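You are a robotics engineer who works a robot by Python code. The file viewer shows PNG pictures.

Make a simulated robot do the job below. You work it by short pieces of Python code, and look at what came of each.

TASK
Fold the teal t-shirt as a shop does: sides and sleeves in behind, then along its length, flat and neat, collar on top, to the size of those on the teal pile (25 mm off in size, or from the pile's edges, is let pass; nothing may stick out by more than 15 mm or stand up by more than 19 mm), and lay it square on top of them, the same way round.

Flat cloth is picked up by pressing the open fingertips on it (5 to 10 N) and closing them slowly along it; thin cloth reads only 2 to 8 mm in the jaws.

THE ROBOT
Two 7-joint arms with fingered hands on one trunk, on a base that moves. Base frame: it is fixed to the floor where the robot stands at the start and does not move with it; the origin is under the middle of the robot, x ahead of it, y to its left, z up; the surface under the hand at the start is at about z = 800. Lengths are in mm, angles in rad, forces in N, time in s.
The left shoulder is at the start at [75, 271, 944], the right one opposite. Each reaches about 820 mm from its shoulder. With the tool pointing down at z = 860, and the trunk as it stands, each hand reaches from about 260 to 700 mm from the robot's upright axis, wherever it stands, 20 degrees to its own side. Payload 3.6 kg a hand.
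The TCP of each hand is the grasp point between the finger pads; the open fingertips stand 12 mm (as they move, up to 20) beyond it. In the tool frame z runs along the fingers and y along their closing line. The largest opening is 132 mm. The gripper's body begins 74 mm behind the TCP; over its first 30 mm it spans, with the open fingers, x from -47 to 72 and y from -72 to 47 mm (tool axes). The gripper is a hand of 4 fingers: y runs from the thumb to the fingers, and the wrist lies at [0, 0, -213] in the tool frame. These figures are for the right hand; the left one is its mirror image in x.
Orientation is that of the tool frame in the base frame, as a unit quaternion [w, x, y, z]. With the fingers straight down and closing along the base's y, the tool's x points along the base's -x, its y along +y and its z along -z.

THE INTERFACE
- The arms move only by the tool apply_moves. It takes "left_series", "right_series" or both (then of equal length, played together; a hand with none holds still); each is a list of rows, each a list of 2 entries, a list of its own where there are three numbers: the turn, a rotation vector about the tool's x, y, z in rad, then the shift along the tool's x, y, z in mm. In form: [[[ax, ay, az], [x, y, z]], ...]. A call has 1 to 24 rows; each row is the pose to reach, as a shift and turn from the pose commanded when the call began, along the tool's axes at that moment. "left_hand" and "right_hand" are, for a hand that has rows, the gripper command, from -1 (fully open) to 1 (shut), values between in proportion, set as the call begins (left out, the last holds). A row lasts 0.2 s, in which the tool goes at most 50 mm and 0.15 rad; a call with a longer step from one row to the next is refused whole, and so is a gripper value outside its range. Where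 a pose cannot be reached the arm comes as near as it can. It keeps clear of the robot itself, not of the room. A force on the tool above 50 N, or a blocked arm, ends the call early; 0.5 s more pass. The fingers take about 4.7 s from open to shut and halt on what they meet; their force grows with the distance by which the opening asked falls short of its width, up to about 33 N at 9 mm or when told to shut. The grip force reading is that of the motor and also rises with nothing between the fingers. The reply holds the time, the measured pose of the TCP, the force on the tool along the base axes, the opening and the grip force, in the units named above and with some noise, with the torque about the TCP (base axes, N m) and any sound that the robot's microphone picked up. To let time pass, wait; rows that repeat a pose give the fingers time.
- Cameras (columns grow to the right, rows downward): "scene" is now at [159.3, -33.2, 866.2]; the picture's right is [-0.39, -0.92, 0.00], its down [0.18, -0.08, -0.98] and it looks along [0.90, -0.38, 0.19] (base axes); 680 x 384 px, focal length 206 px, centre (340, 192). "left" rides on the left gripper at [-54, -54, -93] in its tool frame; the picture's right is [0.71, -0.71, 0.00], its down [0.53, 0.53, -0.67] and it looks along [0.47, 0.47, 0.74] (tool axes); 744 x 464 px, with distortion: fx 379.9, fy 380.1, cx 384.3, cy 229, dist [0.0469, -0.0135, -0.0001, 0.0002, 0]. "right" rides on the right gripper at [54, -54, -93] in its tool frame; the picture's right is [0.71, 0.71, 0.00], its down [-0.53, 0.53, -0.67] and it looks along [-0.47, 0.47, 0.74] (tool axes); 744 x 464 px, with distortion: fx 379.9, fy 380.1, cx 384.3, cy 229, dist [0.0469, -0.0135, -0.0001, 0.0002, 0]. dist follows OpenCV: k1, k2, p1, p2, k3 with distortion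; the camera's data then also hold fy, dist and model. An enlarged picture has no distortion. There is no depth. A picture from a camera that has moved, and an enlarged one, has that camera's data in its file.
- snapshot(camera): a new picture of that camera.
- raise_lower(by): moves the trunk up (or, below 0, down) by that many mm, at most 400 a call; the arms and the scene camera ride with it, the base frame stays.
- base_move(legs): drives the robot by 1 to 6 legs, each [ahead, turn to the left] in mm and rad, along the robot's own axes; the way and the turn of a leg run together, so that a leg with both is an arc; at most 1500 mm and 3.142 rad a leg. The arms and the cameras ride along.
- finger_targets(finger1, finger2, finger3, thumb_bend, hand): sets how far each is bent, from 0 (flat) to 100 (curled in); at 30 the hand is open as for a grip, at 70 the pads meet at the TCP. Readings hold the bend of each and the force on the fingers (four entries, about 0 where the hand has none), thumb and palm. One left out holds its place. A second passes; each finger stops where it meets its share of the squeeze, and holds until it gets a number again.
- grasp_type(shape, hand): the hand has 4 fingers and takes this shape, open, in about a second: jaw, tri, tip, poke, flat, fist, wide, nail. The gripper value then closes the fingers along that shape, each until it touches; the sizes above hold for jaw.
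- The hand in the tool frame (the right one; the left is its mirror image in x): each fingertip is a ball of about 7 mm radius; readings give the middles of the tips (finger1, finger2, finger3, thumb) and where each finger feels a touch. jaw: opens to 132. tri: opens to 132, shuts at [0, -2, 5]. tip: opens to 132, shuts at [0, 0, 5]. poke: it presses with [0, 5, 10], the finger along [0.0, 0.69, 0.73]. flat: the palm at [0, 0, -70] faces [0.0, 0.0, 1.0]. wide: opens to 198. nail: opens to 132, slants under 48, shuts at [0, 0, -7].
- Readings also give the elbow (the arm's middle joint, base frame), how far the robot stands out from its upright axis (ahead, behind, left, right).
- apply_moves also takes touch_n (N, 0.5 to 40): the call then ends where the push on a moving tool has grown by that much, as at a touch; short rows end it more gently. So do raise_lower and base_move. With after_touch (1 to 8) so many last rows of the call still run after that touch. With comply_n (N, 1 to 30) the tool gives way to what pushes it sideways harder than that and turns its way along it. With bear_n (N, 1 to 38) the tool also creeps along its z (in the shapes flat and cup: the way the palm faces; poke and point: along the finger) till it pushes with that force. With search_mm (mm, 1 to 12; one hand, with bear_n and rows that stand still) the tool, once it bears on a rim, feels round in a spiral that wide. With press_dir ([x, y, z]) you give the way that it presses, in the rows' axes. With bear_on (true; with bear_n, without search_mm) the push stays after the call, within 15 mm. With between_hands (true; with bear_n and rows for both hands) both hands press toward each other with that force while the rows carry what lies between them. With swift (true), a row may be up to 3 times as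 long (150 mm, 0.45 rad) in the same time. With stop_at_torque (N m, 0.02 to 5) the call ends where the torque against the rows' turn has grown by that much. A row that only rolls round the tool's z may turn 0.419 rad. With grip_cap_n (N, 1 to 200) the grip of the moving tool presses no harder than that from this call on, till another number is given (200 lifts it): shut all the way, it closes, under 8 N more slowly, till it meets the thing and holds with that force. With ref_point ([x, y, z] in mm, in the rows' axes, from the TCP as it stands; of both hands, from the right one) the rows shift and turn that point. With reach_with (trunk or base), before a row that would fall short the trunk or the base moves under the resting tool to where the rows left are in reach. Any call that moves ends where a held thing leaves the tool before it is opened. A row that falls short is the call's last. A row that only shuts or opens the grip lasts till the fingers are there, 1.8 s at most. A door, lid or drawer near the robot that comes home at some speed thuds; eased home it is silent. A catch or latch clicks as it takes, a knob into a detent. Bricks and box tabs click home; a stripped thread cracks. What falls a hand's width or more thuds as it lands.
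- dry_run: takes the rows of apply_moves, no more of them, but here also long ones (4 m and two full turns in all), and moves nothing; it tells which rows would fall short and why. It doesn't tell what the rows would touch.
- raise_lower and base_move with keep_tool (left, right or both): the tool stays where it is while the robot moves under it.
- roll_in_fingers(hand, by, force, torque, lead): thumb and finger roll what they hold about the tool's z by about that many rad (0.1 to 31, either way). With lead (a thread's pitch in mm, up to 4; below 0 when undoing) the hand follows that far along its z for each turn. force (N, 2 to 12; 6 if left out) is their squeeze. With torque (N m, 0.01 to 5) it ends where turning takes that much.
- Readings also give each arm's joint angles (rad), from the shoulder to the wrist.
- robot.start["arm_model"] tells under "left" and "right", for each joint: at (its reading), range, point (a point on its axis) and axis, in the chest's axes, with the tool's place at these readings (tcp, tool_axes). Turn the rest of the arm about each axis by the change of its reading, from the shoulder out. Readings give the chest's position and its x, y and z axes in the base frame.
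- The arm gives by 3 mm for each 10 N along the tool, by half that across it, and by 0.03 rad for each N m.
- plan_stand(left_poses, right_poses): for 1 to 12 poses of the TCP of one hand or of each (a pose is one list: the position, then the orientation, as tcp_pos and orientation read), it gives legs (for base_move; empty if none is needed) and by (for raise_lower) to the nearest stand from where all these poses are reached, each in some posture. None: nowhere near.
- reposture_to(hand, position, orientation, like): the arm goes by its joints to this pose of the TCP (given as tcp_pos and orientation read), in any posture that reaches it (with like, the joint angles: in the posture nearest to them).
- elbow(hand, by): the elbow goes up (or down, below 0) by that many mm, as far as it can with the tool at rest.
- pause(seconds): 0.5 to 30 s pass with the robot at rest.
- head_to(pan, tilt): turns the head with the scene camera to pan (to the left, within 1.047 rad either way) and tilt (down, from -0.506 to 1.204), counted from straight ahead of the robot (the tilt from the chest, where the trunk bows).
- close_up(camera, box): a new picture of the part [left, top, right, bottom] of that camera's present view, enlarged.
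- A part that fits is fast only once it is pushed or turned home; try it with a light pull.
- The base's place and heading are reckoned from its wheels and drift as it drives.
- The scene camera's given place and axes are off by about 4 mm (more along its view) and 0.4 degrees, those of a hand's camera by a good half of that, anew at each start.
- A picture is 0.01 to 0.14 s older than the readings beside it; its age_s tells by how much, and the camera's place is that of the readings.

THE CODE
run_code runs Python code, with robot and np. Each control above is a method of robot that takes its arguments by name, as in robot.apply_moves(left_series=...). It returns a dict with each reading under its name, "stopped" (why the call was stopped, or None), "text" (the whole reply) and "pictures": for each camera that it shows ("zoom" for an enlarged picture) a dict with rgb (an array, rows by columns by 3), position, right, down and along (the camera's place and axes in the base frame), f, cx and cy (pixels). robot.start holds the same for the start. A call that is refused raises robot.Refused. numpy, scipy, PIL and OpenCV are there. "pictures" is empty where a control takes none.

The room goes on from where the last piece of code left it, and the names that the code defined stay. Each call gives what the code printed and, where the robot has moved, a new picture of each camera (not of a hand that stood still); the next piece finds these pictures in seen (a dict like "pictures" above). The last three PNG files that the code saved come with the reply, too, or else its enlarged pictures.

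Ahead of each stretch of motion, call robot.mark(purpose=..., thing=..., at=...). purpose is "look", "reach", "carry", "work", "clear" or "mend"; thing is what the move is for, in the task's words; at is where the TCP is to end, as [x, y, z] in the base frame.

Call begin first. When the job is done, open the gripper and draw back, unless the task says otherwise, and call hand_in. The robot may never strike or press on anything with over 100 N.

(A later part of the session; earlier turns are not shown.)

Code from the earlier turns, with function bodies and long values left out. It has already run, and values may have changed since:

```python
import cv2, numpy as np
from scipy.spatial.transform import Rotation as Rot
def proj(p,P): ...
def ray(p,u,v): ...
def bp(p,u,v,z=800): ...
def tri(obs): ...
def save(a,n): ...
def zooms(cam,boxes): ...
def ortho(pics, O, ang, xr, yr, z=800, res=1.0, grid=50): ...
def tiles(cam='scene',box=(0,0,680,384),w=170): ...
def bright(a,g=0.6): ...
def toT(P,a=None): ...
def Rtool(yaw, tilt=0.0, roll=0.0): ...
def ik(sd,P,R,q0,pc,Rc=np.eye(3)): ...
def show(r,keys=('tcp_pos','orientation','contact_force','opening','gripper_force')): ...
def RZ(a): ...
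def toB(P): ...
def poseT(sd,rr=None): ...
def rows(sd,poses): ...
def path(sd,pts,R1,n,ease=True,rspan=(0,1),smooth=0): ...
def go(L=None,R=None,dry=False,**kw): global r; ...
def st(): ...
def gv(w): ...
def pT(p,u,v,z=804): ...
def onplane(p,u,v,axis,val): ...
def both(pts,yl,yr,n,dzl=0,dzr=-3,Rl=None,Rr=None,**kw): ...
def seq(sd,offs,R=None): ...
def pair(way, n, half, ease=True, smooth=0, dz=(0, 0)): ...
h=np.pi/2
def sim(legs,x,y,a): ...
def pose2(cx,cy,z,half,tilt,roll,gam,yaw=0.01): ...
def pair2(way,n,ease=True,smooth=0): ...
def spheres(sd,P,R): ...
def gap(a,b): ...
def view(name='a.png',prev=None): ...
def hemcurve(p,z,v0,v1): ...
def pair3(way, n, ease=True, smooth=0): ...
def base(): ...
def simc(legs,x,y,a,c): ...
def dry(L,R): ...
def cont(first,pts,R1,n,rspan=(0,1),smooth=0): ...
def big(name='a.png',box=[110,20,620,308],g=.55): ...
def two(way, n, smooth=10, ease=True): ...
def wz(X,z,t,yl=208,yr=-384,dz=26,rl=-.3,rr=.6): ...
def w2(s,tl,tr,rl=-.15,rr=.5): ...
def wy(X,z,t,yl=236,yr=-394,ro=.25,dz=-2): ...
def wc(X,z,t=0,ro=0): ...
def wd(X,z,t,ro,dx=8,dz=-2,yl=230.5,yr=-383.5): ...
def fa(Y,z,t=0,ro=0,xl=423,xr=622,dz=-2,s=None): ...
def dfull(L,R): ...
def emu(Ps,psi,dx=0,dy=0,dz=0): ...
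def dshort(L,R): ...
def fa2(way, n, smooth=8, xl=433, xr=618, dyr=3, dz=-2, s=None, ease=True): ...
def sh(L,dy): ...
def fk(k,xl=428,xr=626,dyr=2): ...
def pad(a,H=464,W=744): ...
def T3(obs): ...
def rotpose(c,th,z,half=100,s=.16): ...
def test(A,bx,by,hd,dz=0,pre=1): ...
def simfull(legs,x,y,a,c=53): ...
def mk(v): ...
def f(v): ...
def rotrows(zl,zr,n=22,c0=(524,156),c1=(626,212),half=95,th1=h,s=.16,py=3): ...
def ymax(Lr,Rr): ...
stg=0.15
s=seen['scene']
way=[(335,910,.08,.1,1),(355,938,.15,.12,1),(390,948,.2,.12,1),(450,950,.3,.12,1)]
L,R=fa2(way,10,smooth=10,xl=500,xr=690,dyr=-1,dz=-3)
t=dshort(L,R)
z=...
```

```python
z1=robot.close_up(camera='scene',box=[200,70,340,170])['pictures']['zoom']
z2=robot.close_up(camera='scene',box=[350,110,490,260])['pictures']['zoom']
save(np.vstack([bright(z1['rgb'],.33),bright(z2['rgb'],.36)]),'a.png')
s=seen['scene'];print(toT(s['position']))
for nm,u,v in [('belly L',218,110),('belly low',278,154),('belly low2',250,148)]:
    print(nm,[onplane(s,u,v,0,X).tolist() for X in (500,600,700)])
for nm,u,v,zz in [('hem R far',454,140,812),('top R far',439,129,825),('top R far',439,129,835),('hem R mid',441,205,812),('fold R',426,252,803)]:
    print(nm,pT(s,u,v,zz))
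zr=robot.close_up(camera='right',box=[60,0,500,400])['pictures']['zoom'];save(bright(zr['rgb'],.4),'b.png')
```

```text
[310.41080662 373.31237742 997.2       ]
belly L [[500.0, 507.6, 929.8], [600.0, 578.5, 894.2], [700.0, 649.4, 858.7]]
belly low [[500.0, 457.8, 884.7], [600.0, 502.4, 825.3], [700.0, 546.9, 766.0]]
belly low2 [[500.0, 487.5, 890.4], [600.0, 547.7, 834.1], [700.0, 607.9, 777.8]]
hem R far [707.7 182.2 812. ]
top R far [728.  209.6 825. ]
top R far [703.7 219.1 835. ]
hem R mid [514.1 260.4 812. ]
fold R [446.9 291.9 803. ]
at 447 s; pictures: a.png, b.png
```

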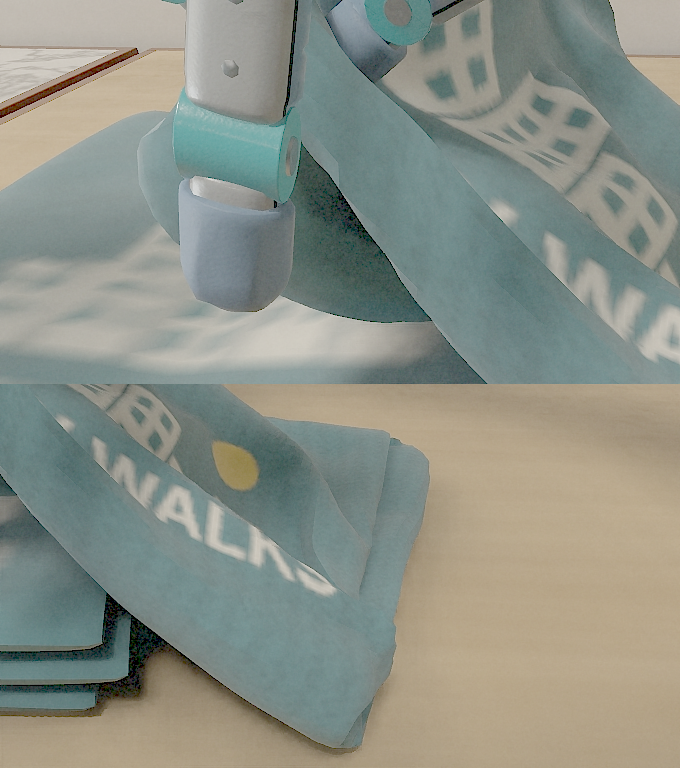

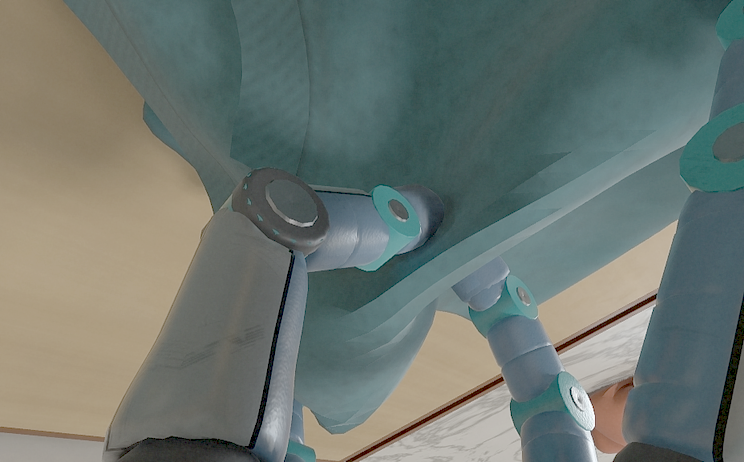

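```python
def stack(cam,box,n=6):
    zs=[robot.close_up(camera=cam,box=box)['pictures']['zoom'] for i in range(n)]
    p=dict(zs[0]);p['f32']=np.mean([q['rgb'].astype(np.float32) for q in zs],0);return p
def stretch(a,lo=1,hi=99):
    g=a.mean(2);l,h_=np.percentile(g,[lo,hi]);return np.clip((a-l*.9)/(h_-l*.9),0,1)**.7*255
z2=stack('scene',[355,108,468,172])
g=z2['f32'][...,1];l,h_=np.percentile(g[z2['f32'][...,0]<g],[1,99.5])
save(cv2.resize(np.clip((g-l)/(h_-l),0,1)*255,None,fx=2,fy=2,interpolation=cv2.INTER_CUBIC),'a.png')
z3=stack('scene',[355,150,468,214])
g=z3['f32'][...,1];
save(cv2.resize(np.clip((g-l)/(h_-l),0,1)*255,None,fx=2,fy=2,interpolation=cv2.INTER_CUBIC),'b.png')
print(onplane(s,379,142,0,604))
```

```text
[604.  340.1 852.3]
at 447 s; pictures: a.png, b.png
```

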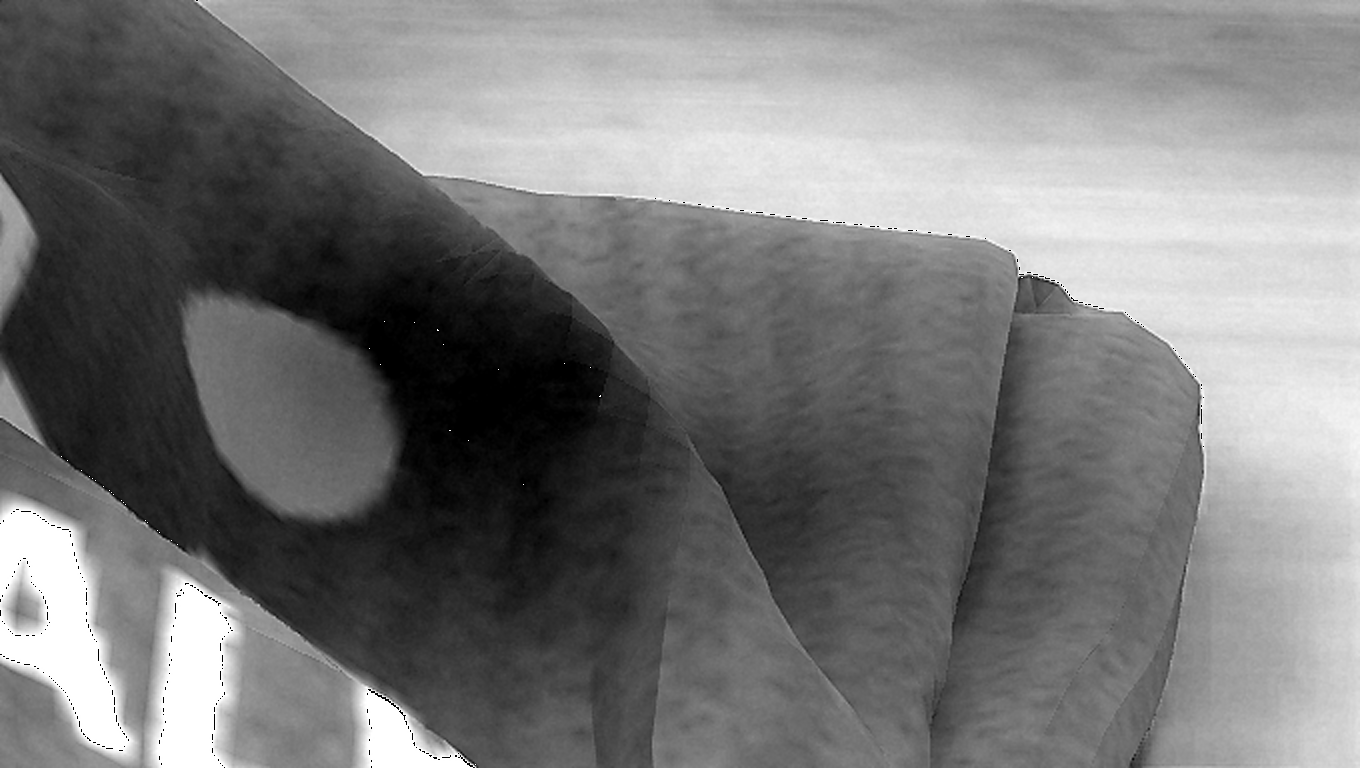

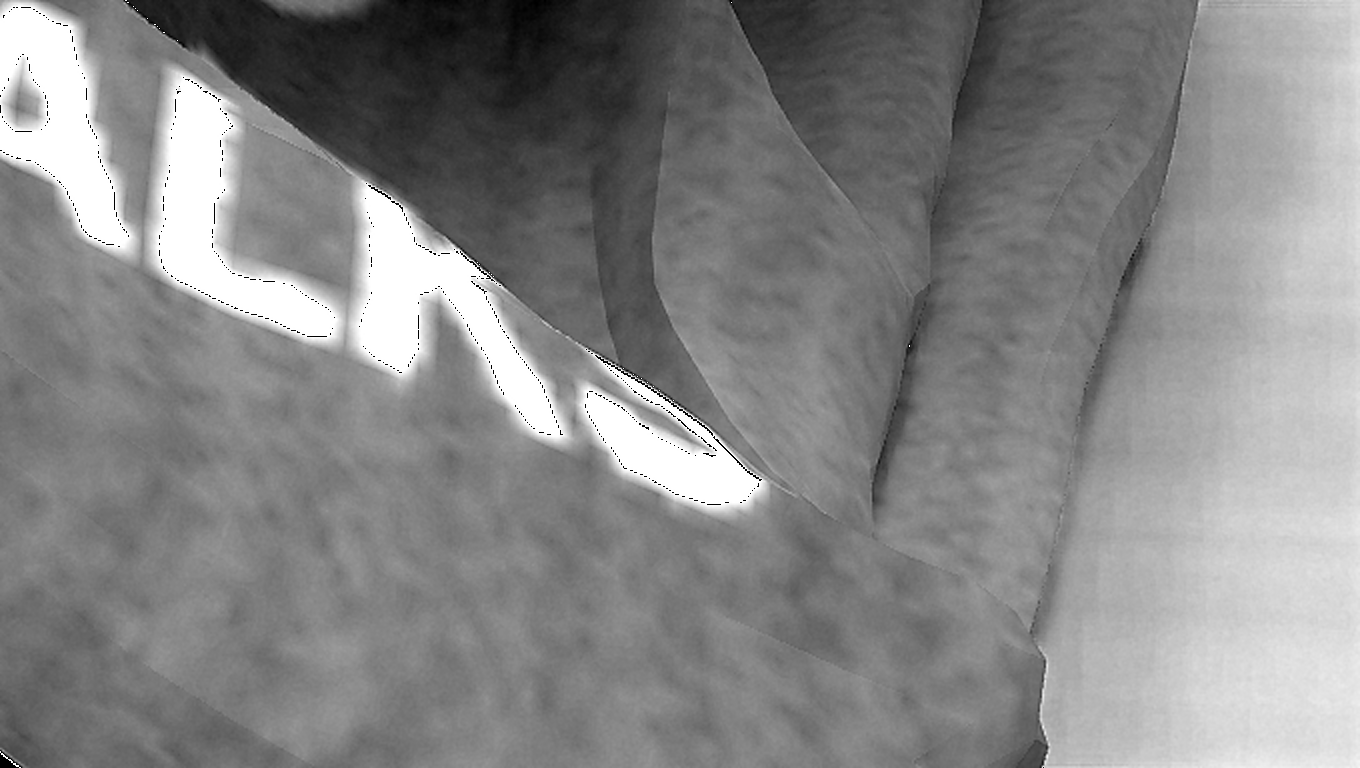

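```python
before=stack('scene',[300,90,500,270],3)
way=[(450,950,.3,.12,1),(495,950,.35,.12,1)]
L,R=fa2(way,6,smooth=5,xl=500,xr=690,dyr=-1,dz=-3)
t=dshort(L,R);print(t)
go(L,R)
after=stack('scene',[300,90,500,270],3)
save(np.vstack([bright(before['f32'],.38),bright(after['f32'],.38)]),'a.png')
z=big('b.png',box=[130,20,550,257],g=.38)
```

```text
every row is in reach
t 448.9 stopped None chest [274.3, 264.6, 1115.1]
  left [498.7 494.7 949.3] z [ 0.12  0.35 -0.93] y [-0.15  0.93  0.33] F [ 1.  -0.3 -0.2] open 17.1 grip 33.3 ff [0.0, 0.0, 0.1, 0.0, 0.0, 0.1]
  right [691.4 494.3 946.8] z [-0.12  0.32 -0.94] y [-0.14  0.93  0.34] F [-0.1 -0.8 -2.2] open 17.1 grip 33.2 ff [0.0, 0.0, 0.1, 0.0, 0.0, 0.1]
  > left joints allow a turn about the tool's z of: [2.967, -2.967]
  > right joints allow a turn about the tool's z of: [3.665, -2.443]
  > stops so far: 1
at 450 s; pictures: scene, right, left, a.png, b.png
```

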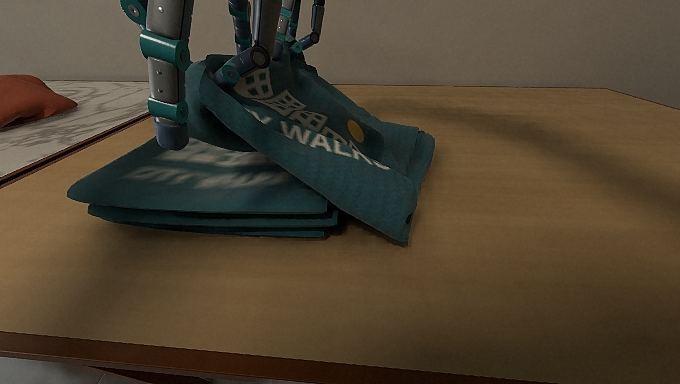

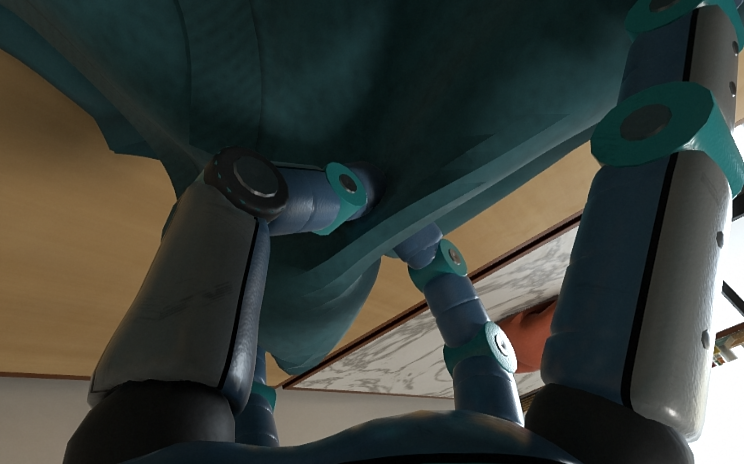

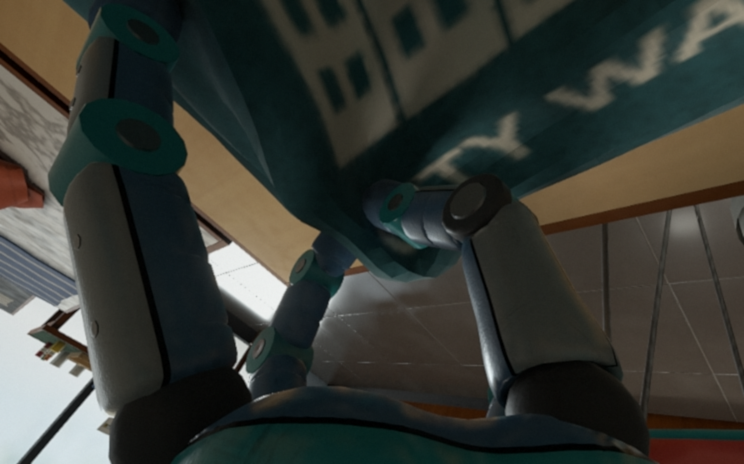

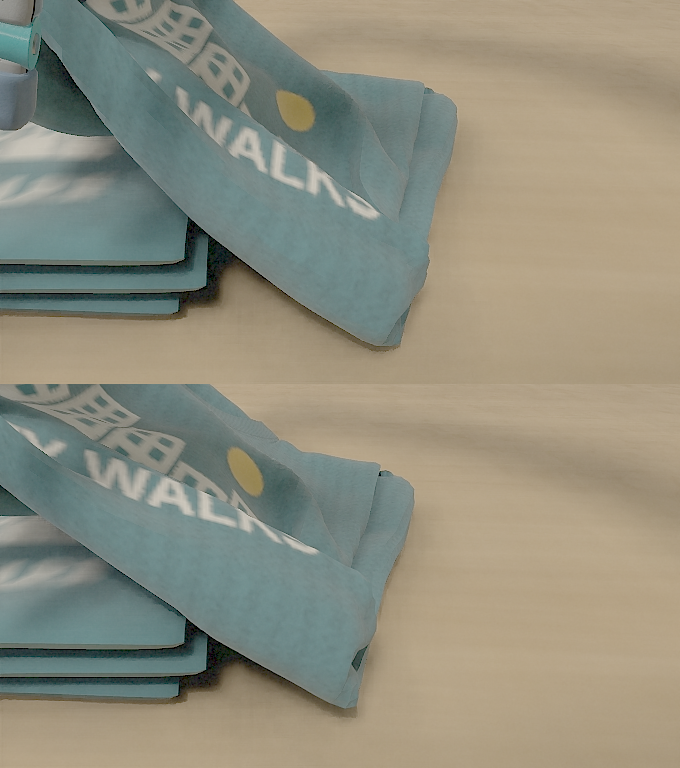

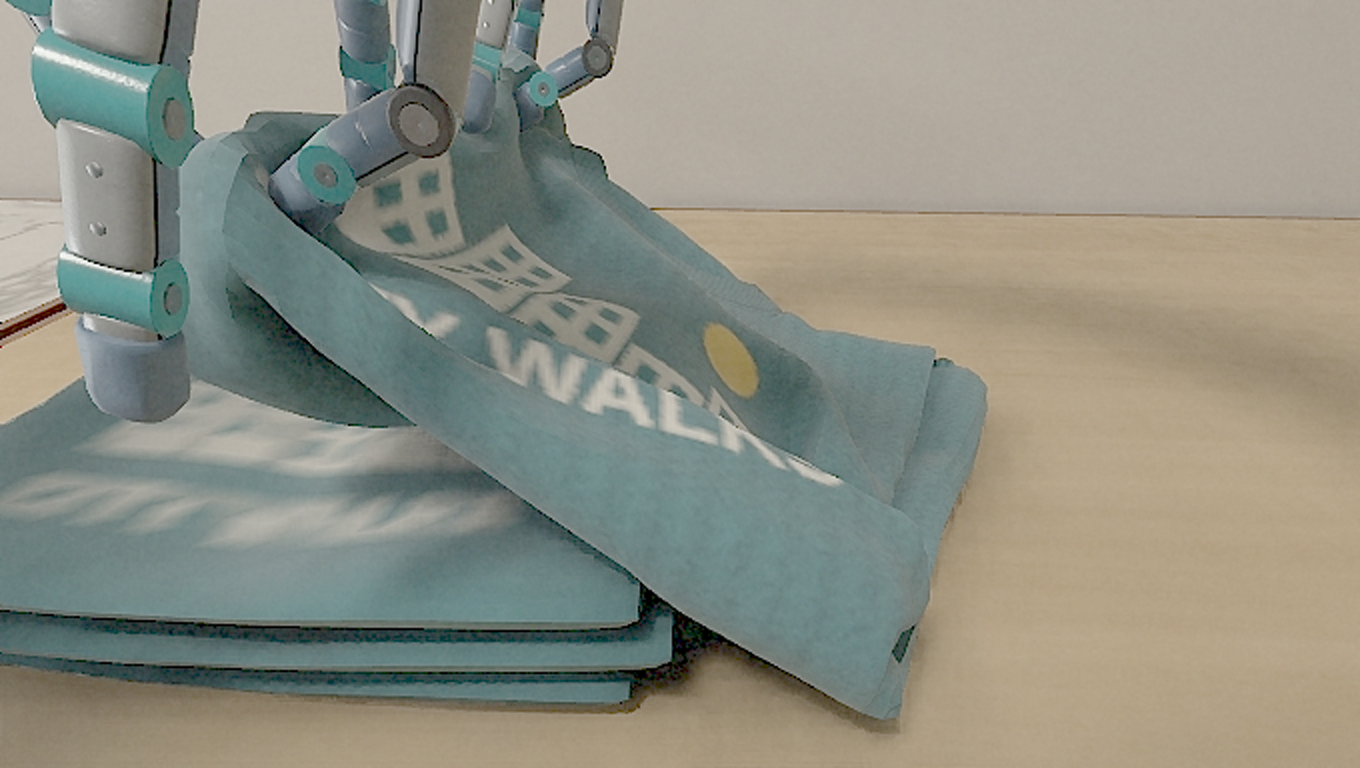

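```python
s=seen['scene']
def bz(p,u,v): return u/2,v/2
for nm,u,v,Xs in [('R neck tip',780,313,(740,765,790)),('R shoulder',935,348,(700,730,760)),('hem R far',985,385,(660,690,720)),('top R mid',895,505,(510,530,550)),('hem R mid',940,545,(490,510,530)),('fold R',895,718,(445,455)),('sun',732,360,(585,604)),('S',830,480,(470,485))]:
    print(nm,[onplane(z,u/2,v/2,0,X).tolist() for X in Xs])
print(poseT('left')[0],poseT('right')[0])
```

```text
R neck tip [[740.0, 348.1, 841.2], [765.0, 346.6, 832.1], [790.0, 345.2, 823.0]]
R shoulder [[700.0, 258.4, 838.2], [730.0, 249.6, 826.0], [760.0, 240.7, 813.7]]
hem R far [[660.0, 239.0, 835.0], [690.0, 227.4, 821.1], [720.0, 215.9, 807.1]]
top R mid [[510.0, 314.4, 857.8], [530.0, 308.5, 843.8], [550.0, 302.6, 829.8]]
hem R mid [[490.0, 302.4, 856.5], [510.0, 294.5, 840.8], [530.0, 286.6, 825.2]]
fold R [[445.0, 316.7, 820.9], [455.0, 312.5, 807.8]]
sun [[585.0, 375.7, 876.6], [604.0, 375.9, 868.3]]
S [[470.0, 345.6, 893.0], [485.0, 342.9, 883.3]]
[498.747803   494.73492802 949.3       ] [691.35657058 494.25258959 946.8       ]
at 450 s; pictures: none, as the robot has not moved
```

```python
def pr(nY,nz,fY,fz,ti,ro=.1,nX=499,sep=192,s=None,tf=None):
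    s=stg if s is None else s
    dX=np.sqrt(sep**2-(fY-nY)**2-(fz-nz)**2);ps=np.arctan2(fY-nY,dX)*.8;pit=np.arcsin((fz-nz)/sep)*.6
    Rt=RZ(ps)@Rot.from_rotvec([0,-pit,0]).as_matrix()
    A=Rot.from_rotvec([ti,0,0]).as_matrix();B=Rot.from_rotvec([ti if tf is None else tf,0,0]).as_matrix()
    return (np.array([nX,nY,nz]),Rt@A@Rtool(h+s,0,-ro)),(np.array([nX+dX,fY,fz]),Rt@B@Rtool(h+s,0,ro))
K=[pr(495,949,495,947,.35),pr(590,945,580,945,.45),pr(690,925,650,925,.6),pr(605,900,605,915,.5),pr(540,990,500,1030,.2),pr(500,1020,430,1085,0),pr(490,1010,410,1040,0),pr(560,950,545,950,.3),pr(605,892,605,890,.45,0),pr(636,895,636,893,.5,0)]
b=base()
for hd in (.42,.5,.6):
    cx,cy=b[0]+53*np.cos(b[2])-10,b[1]+53*np.sin(b[2])-4
    print(hd,test(K,cx-53*np.cos(hd),cy-53*np.sin(hd),hd))
print([gap(*k) for k in K])
```

```text
0.42 every row is in reach
0.5 every row is in reach
0.6 every row is in reach
[np.float64(27.2), np.float64(28.0), np.float64(31.1), np.float64(25.7), np.float64(32.2), np.float64(39.4), np.float64(38.5), np.float64(28.6), np.float64(27.1), np.float64(27.1)]
at 453 s; pictures: scene
```

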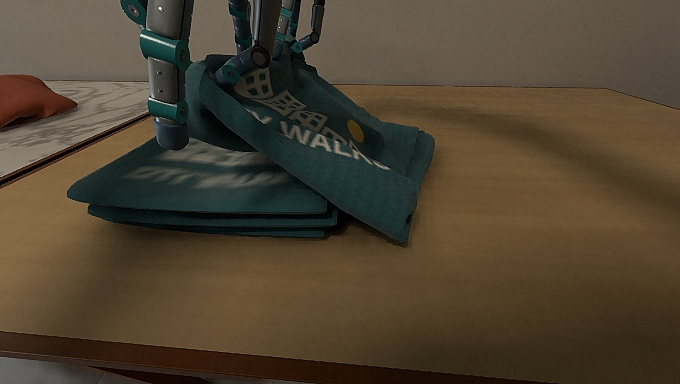

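```python
print('now',dshort([k[0] for k in K],[k[1] for k in K]))
def prs(way,n,smooth=8,**kw):
    # rows: nY,nz,fY,fz,tilt,roll
    W=np.array(way,float);D=np.diff(W,axis=0)
    d=np.r_[0,np.cumsum(np.maximum(np.linalg.norm(D[:,:2],axis=1),np.linalg.norm(D[:,2:4],axis=1))+60*np.abs(D[:,4:6]).max(1)+1e-6)]
    v=np.minimum(1,np.minimum(np.arange(1,n+1),np.arange(n,0,-1))/3.);t=np.cumsum(v)/v.sum()
    L=[];R=[]
    for u in t:
        w=min(smooth,u*d[-1],(1-u)*d[-1]);ss=u*d[-1]+np.linspace(-w,w,9)
        p,q=pr(*[np.interp(ss,d,W[:,i]).mean() for i in range(6)],**kw);L.append(p);R.append(q)
    return L,R
L,R=prs([(495,949,494,947,.35,.12),(600,948,595,946,.5,.12)],10)
t=dshort(L,R);print(t)
if t.startswith('every'):
    go(L,R);z=big('b.png',box=[30,20,450,257],g=.38)
```

```text
now right row 10  row 10: the arm is stretched short by 10.0 mm and 0.017 rad
every row is in reach
t 455.1 stopped None chest [274.6, 264.4, 1113.1]
  left [499.2 599.9 948.8] z [ 0.12  0.49 -0.86] y [-0.13  0.87  0.48] F [ 0.9  0.  -0.1] open 15.6 grip 32.8 ff [0.1, 0.0, 0.0, 0.0, 0.0, 0.2]
  right [690.5 594.  946.4] z [-0.12  0.46 -0.88] y [-0.13  0.87  0.47] F [ 0.3 -0.8 -2.8] open 17.1 grip 33.1 ff [0.1, 0.0, 0.0, 0.0, 0.1, 0.0]
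  > left joints allow a turn about the tool's z of: [2.793, -3.142]
  > right joints allow a turn about the tool's z of: [3.84, -2.269]
  > stops so far: 1
at 455 s; pictures: scene, right, left, b.png
```

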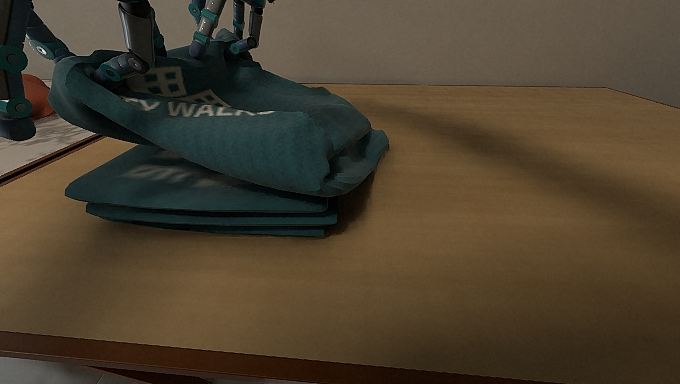

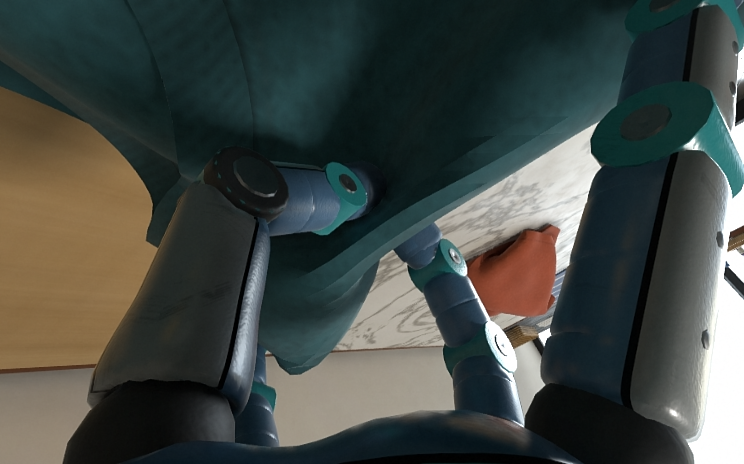

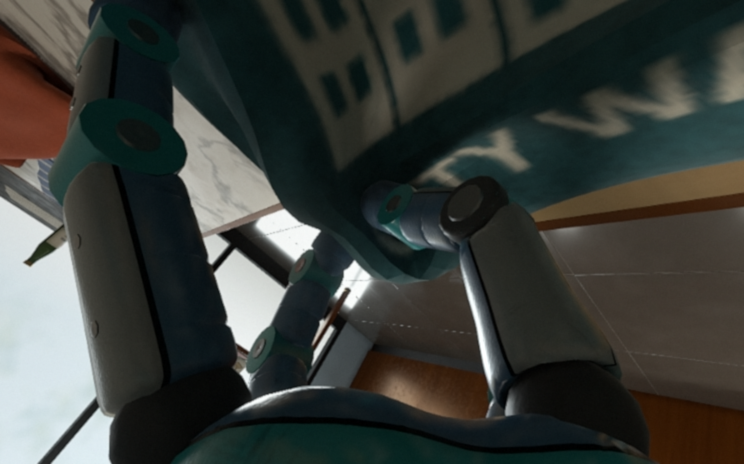

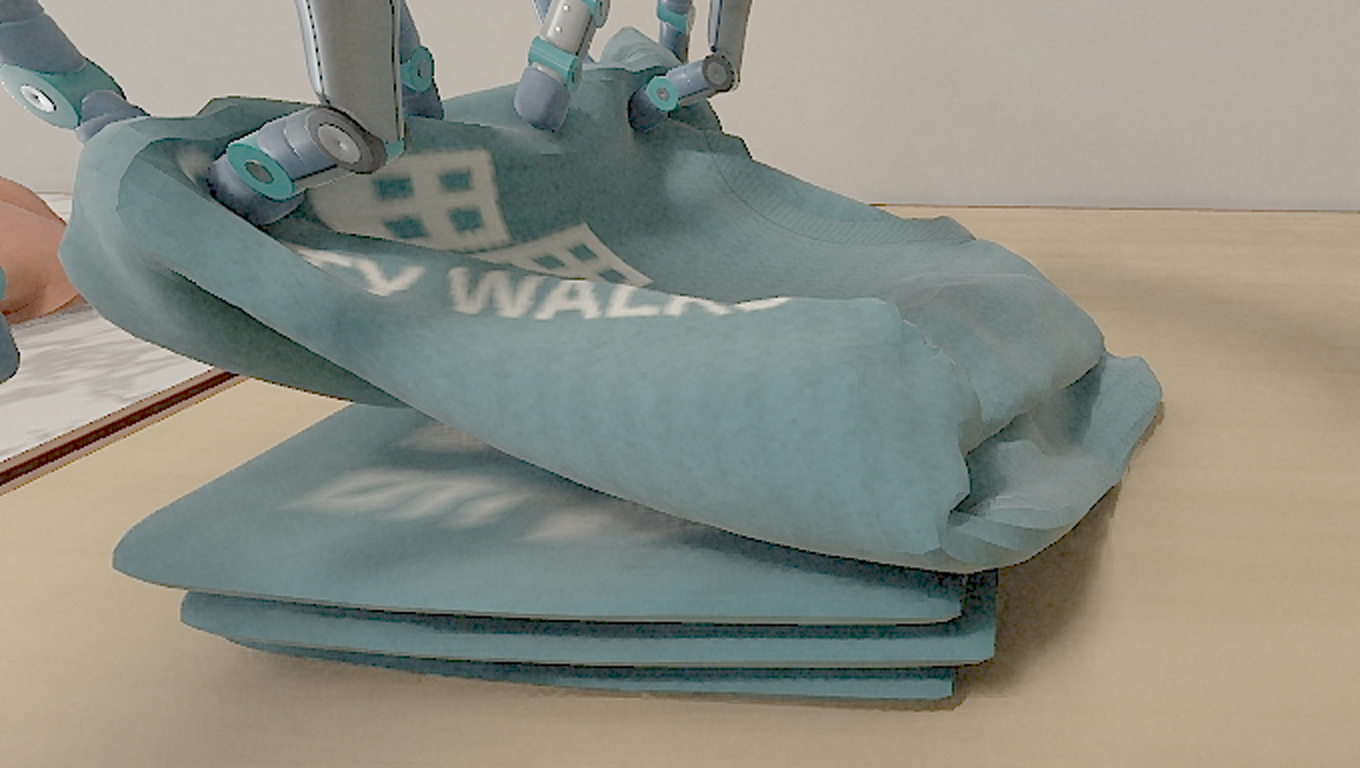

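```python
for nm,u,v,Xs in [('R neck tip',945,218,(765,790)),('R shoulder',1103,345,(650,700,730,760)),('hem R far',1160,390,(660,690,720)),('hem R mid',1090,510,(510,550,590)),('fold R bottom',945,560,(445,460,475)),('fold R top',900,310,(460,480,500)),('fold L',62,255,(450,470))]:
    print(nm,[onplane(z,u/2,v/2,0,X).tolist() for X in Xs])
z3=stack('scene',[290,80,410,210],4);save(cv2.resize(bright(z3['f32'],.36),None,fx=2,fy=2,interpolation=cv2.INTER_CUBIC),'a.png')
```

```text
R neck tip [[765.0, 451.7, 886.5], [790.0, 456.0, 880.5]]
R shoulder [[650.0, 352.1, 855.1], [700.0, 349.0, 834.5], [730.0, 347.1, 822.1], [760.0, 345.2, 809.7]]
hem R far [[660.0, 317.6, 826.4], [690.0, 312.8, 811.9], [720.0, 308.1, 797.4]]
hem R mid [[510.0, 359.6, 850.4], [550.0, 356.8, 821.5], [590.0, 354.1, 792.5]]
fold R bottom [[445.0, 401.3, 878.4], [460.0, 404.4, 865.4], [475.0, 407.5, 852.4]]
fold R top [[460.0, 410.5, 939.9], [480.0, 415.5, 932.5], [500.0, 420.5, 925.1]]
fold L [[450.0, 600.1, 949.7], [470.0, 632.6, 943.2]]
at 456 s; pictures: a.png
```

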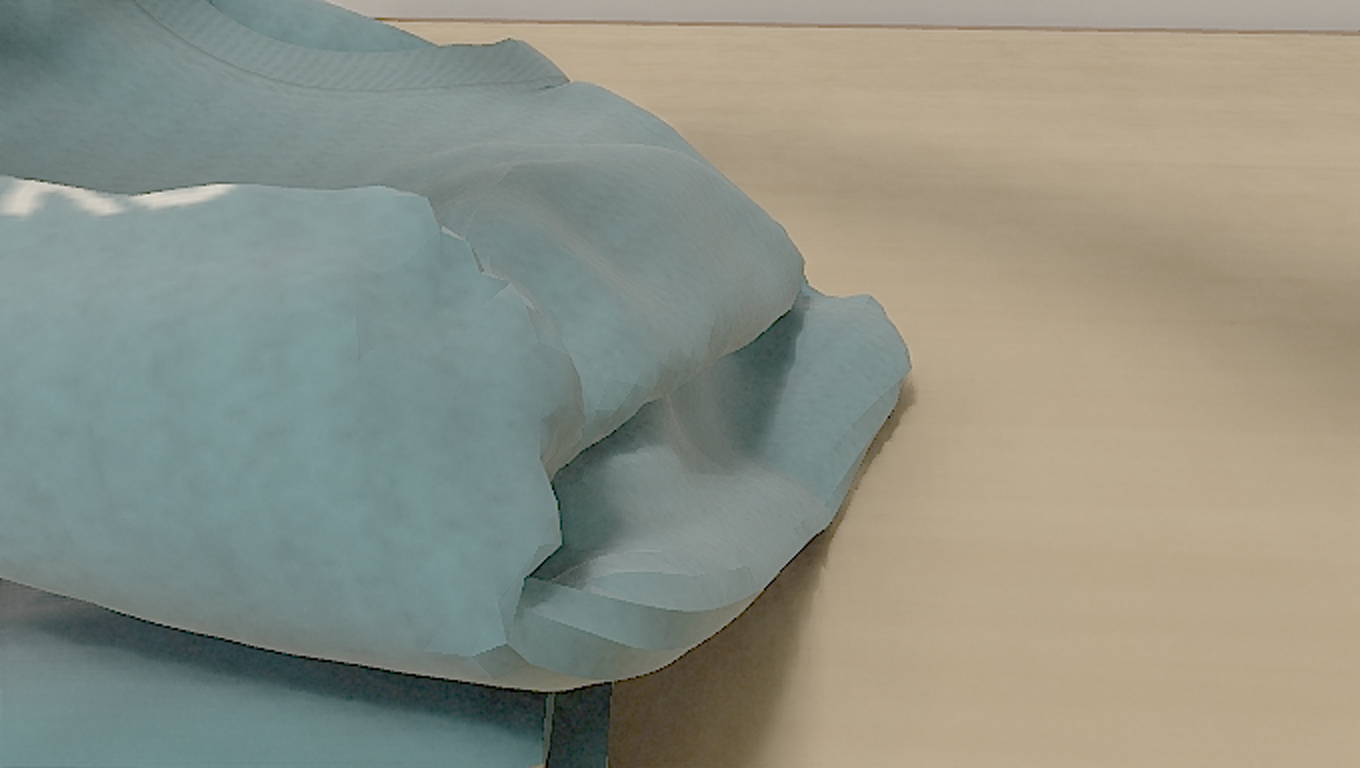

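```python
robot.mark(purpose='mend',thing='teal t-shirt: lower half lags, draw it up onto the pile',at=toB([499,695,935]).round().tolist())
L,R=prs([(600,948,594,946,.5,.12),(697,935,668,935,.65,.12)],10)
t=dshort(L,R);print(t)
if t.startswith('every'):
    go(L,R);z=big('b.png',box=[0,20,420,257],g=.38)
```

```text
right row 5, 6, 7, 8, 9, 10   would meet the robot's body short by 4.0 mm and 0.0 rad
at 456 s; pictures: scene
```

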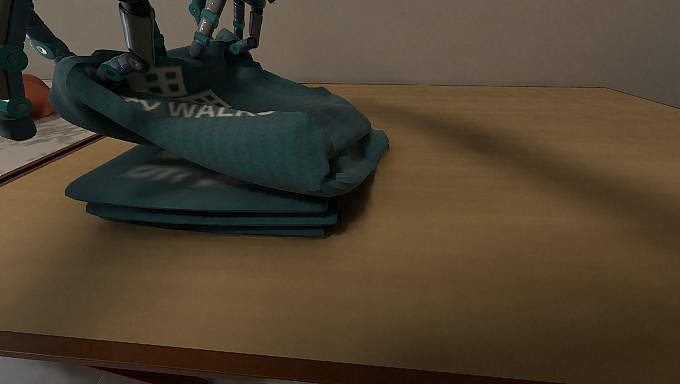

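```python
r=robot.base_move(legs=[[-12,0.25]],keep_tool='both');st();print(base())
pl=poseT('left')[0];pq=poseT('right')[0]
L,R=prs([(pl[1],pl[2],pq[1],pq[2],.5,.12),(697,935,668,935,.6,.12)],10)
t=dshort(L,R);print(t)
if t.startswith('every'):
    go(L,R)
z=big('b.png',box=[60,20,520,280],g=.38)
```

```text
t 458.9 stopped None chest [263.1, 251.9, 1113.7]
  left [498.6 598.1 948.6] z [ 0.12  0.49 -0.87] y [-0.12  0.87  0.47] F [ 1.   0.8 -0.2] open 15.6 grip 33.1 ff [0.0, 0.0, 0.0, 0.1, 0.0, 0.1]
  right [689.8 592.4 945.7] z [-0.12  0.46 -0.88] y [-0.13  0.87  0.47] F [-0.1 -0.  -2.6] open 17.1 grip 32.7 ff [0.1, 0.0, 0.1, 0.1, 0.1, 0.1]
  > stops so far: 1
(np.float64(145.1), np.float64(327.2), 0.54)
every row is in reach
t 461.6 stopped None chest [263.0, 252.1, 1113.7]
  left [498.3 697.3 934.3] z [ 0.19  0.56 -0.81] y [-0.05  0.83  0.56] F [0.9 0.  0.3] open 15.5 grip 32.7 ff [0.1, 0.1, 0.0, 0.0, 0.1, 0.1]
  right [688.4 667.9 935. ] z [-0.05  0.55 -0.83] y [-0.05  0.83  0.56] F [ 0.4 -0.3 -3.2] open 17.1 grip 32.9 ff [0.0, 0.0, 0.0, 0.1, 0.0, 0.0]
  > left joints allow a turn about the tool's z of: [2.443, -3.665]
  > right joints allow a turn about the tool's z of: [3.491, -2.618]
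  > stops so far: 1
at 462 s; pictures: scene, right, left, b.png
```

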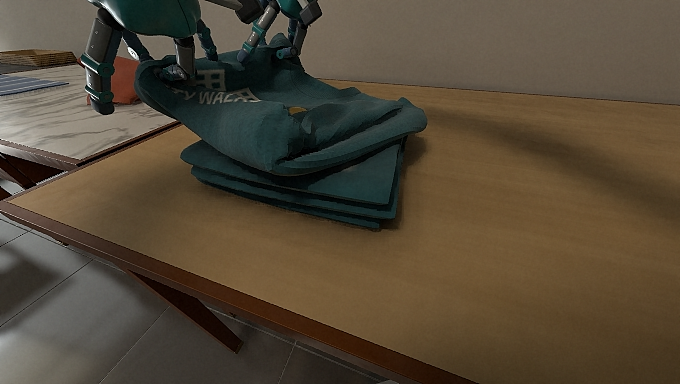

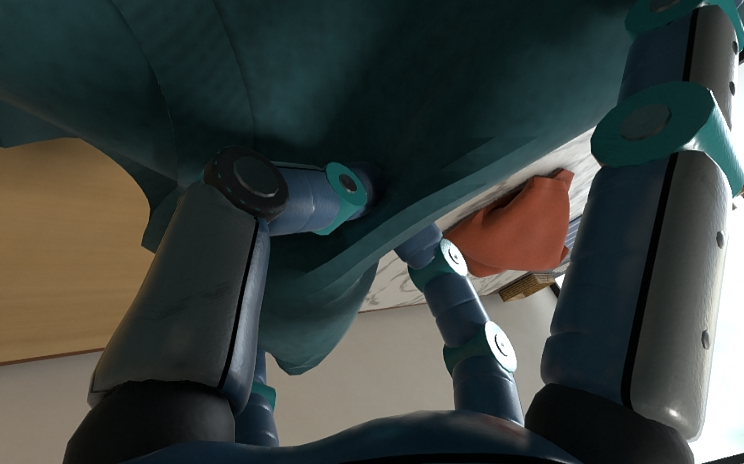

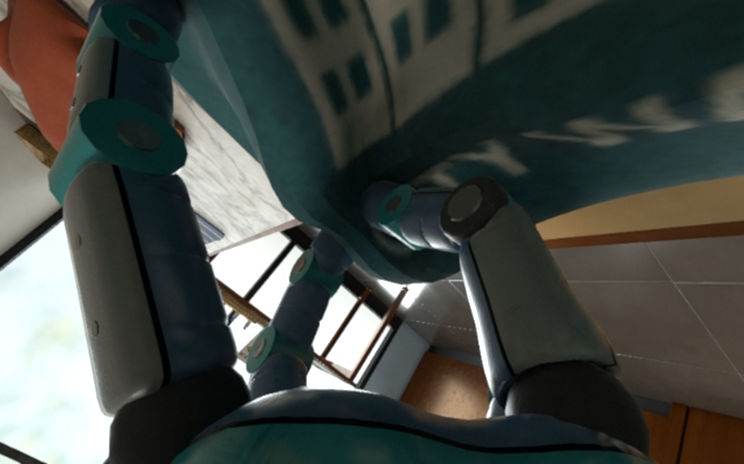

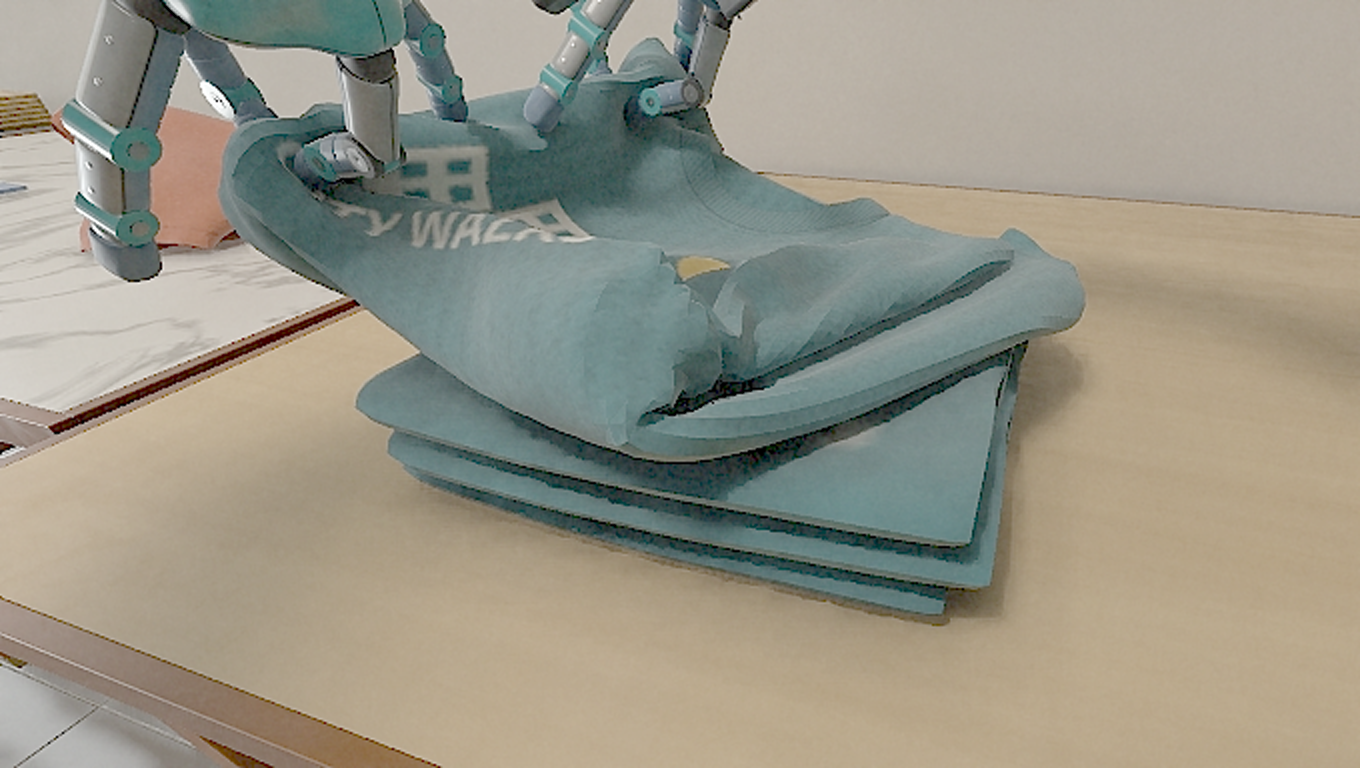

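```python
print(toT(seen['scene']['position']))
for nm,u,v,Zs in [('R neck tip',868,200,(880,890)),('R shoulder',1010,258,(880,890,900)),('hem R far',1083,300,(860,868,876)),('hem far top',1015,230,(880,890)),('hem R mid',860,420,(858,865)),('fold R bottom',630,450,(858,865)),('fold R top',660,255,(915,925)),('pile front R',972,545,(850,855)),('pile front L',357,405,(850,855)),('sun',703,268,(880,890))]:
    print(nm,[pT(z,u/2,v/2,Z_).tolist() for Z_ in Zs])
z3=stack('scene',[260,80,440,185],4);save(cv2.resize(bright(z3['f32'],.36),None,fx=2,fy=2,interpolation=cv2.INTER_CUBIC),'a.png')
```

```text
[292.97947471 393.36602217 995.9       ]
R neck tip [[762.0, 526.9, 880.0], [721.5, 515.3, 890.0]]
R shoulder [[666.1, 413.7, 880.0], [633.9, 411.9, 890.0], [601.7, 410.2, 900.0]]
hem R far [[669.8, 368.7, 860.0], [647.6, 370.2, 868.0], [625.4, 371.6, 876.0]]
hem far top [[722.2, 416.9, 880.0], [685.2, 414.9, 890.0]]
hem R mid [[505.5, 453.5, 858.0], [494.7, 450.5, 865.0]]
fold R bottom [[454.1, 532.8, 858.0], [445.9, 525.8, 865.0]]
fold R top [[510.0, 541.6, 915.0], [483.2, 523.3, 925.0]]
pile front R [[453.4, 396.7, 850.0], [447.9, 396.6, 855.0]]
pile front L [[452.8, 681.0, 850.0], [447.3, 671.1, 855.0]]
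sun [[592.8, 571.7, 880.0], [566.9, 556.3, 890.0]]
at 463 s; pictures: a.png
```

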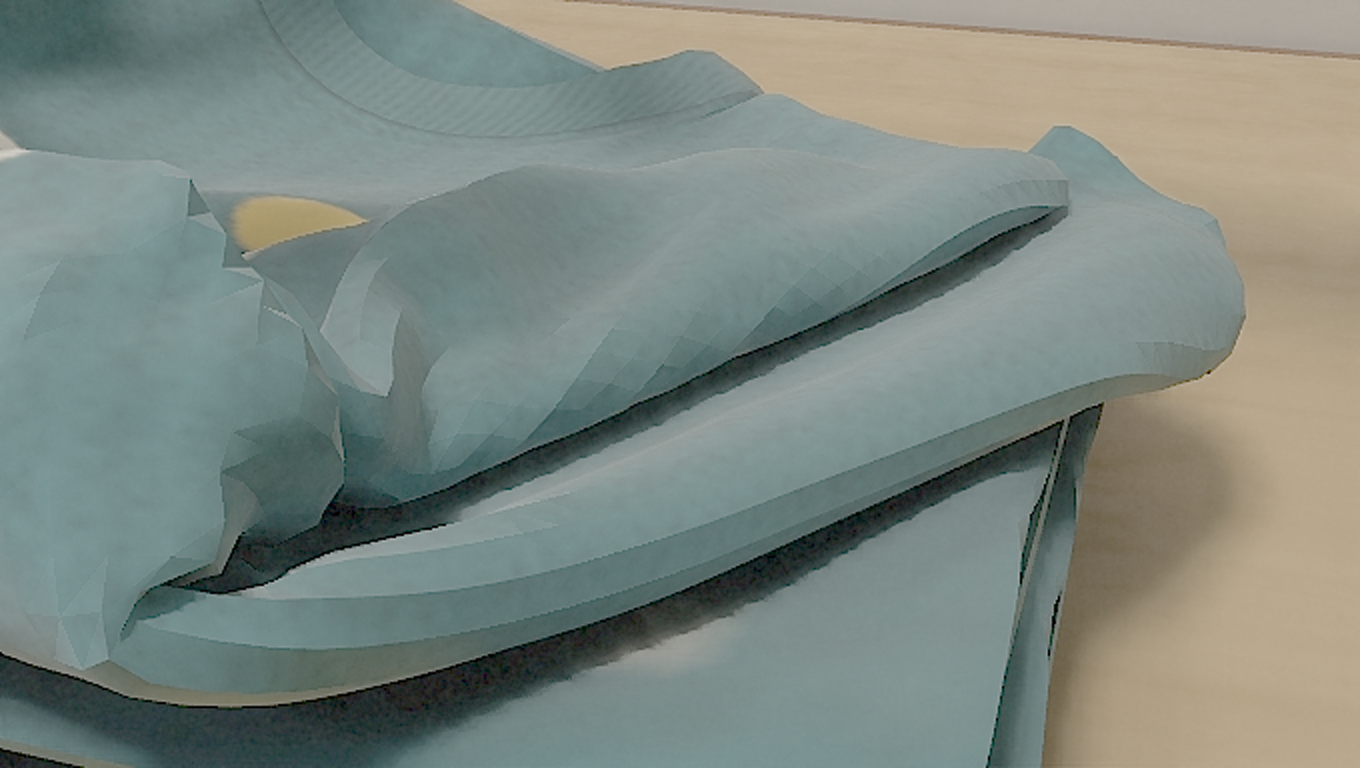

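```python
robot.mark(purpose='mend',thing='teal t-shirt: bring the fold end back square over the pile',at=toB([499,592,900]).round().tolist())
L,R=prs([(697,935,668,935,.6,.12),(670,912,650,915,.55,.08),(590,903,588,903,.45,.03)],12)
t=dshort(L,R);print(t)
if t.startswith('every'):
    go(L,R)
z=big('b.png',box=[100,20,520,257],g=.38)
```

```text
every row is in reach
t 465.6 stopped None chest [263.0, 252.0, 1113.5]
  left [499.4 589.6 903.7] z [ 0.03  0.44 -0.9 ] y [-0.14  0.89  0.43] F [1.2 1.3 0.8] open 15.3 grip 32.6 ff [0.1, 0.1, 0.0, 0.0, 0.1, 0.0]
  right [690.8 588.2 903. ] z [-0.03  0.43 -0.9 ] y [-0.14  0.89  0.43] F [-0.3  0.2 -2. ] open 16.9 grip 32.8 ff [0.0, 0.0, 0.1, 0.1, 0.1, 0.0]
  > left joints allow a turn about the tool's z of: [2.618, -3.491]
  > right joints allow a turn about the tool's z of: [3.316, -2.618]
  > stops so far: 1
at 466 s; pictures: scene, right, left, b.png
```

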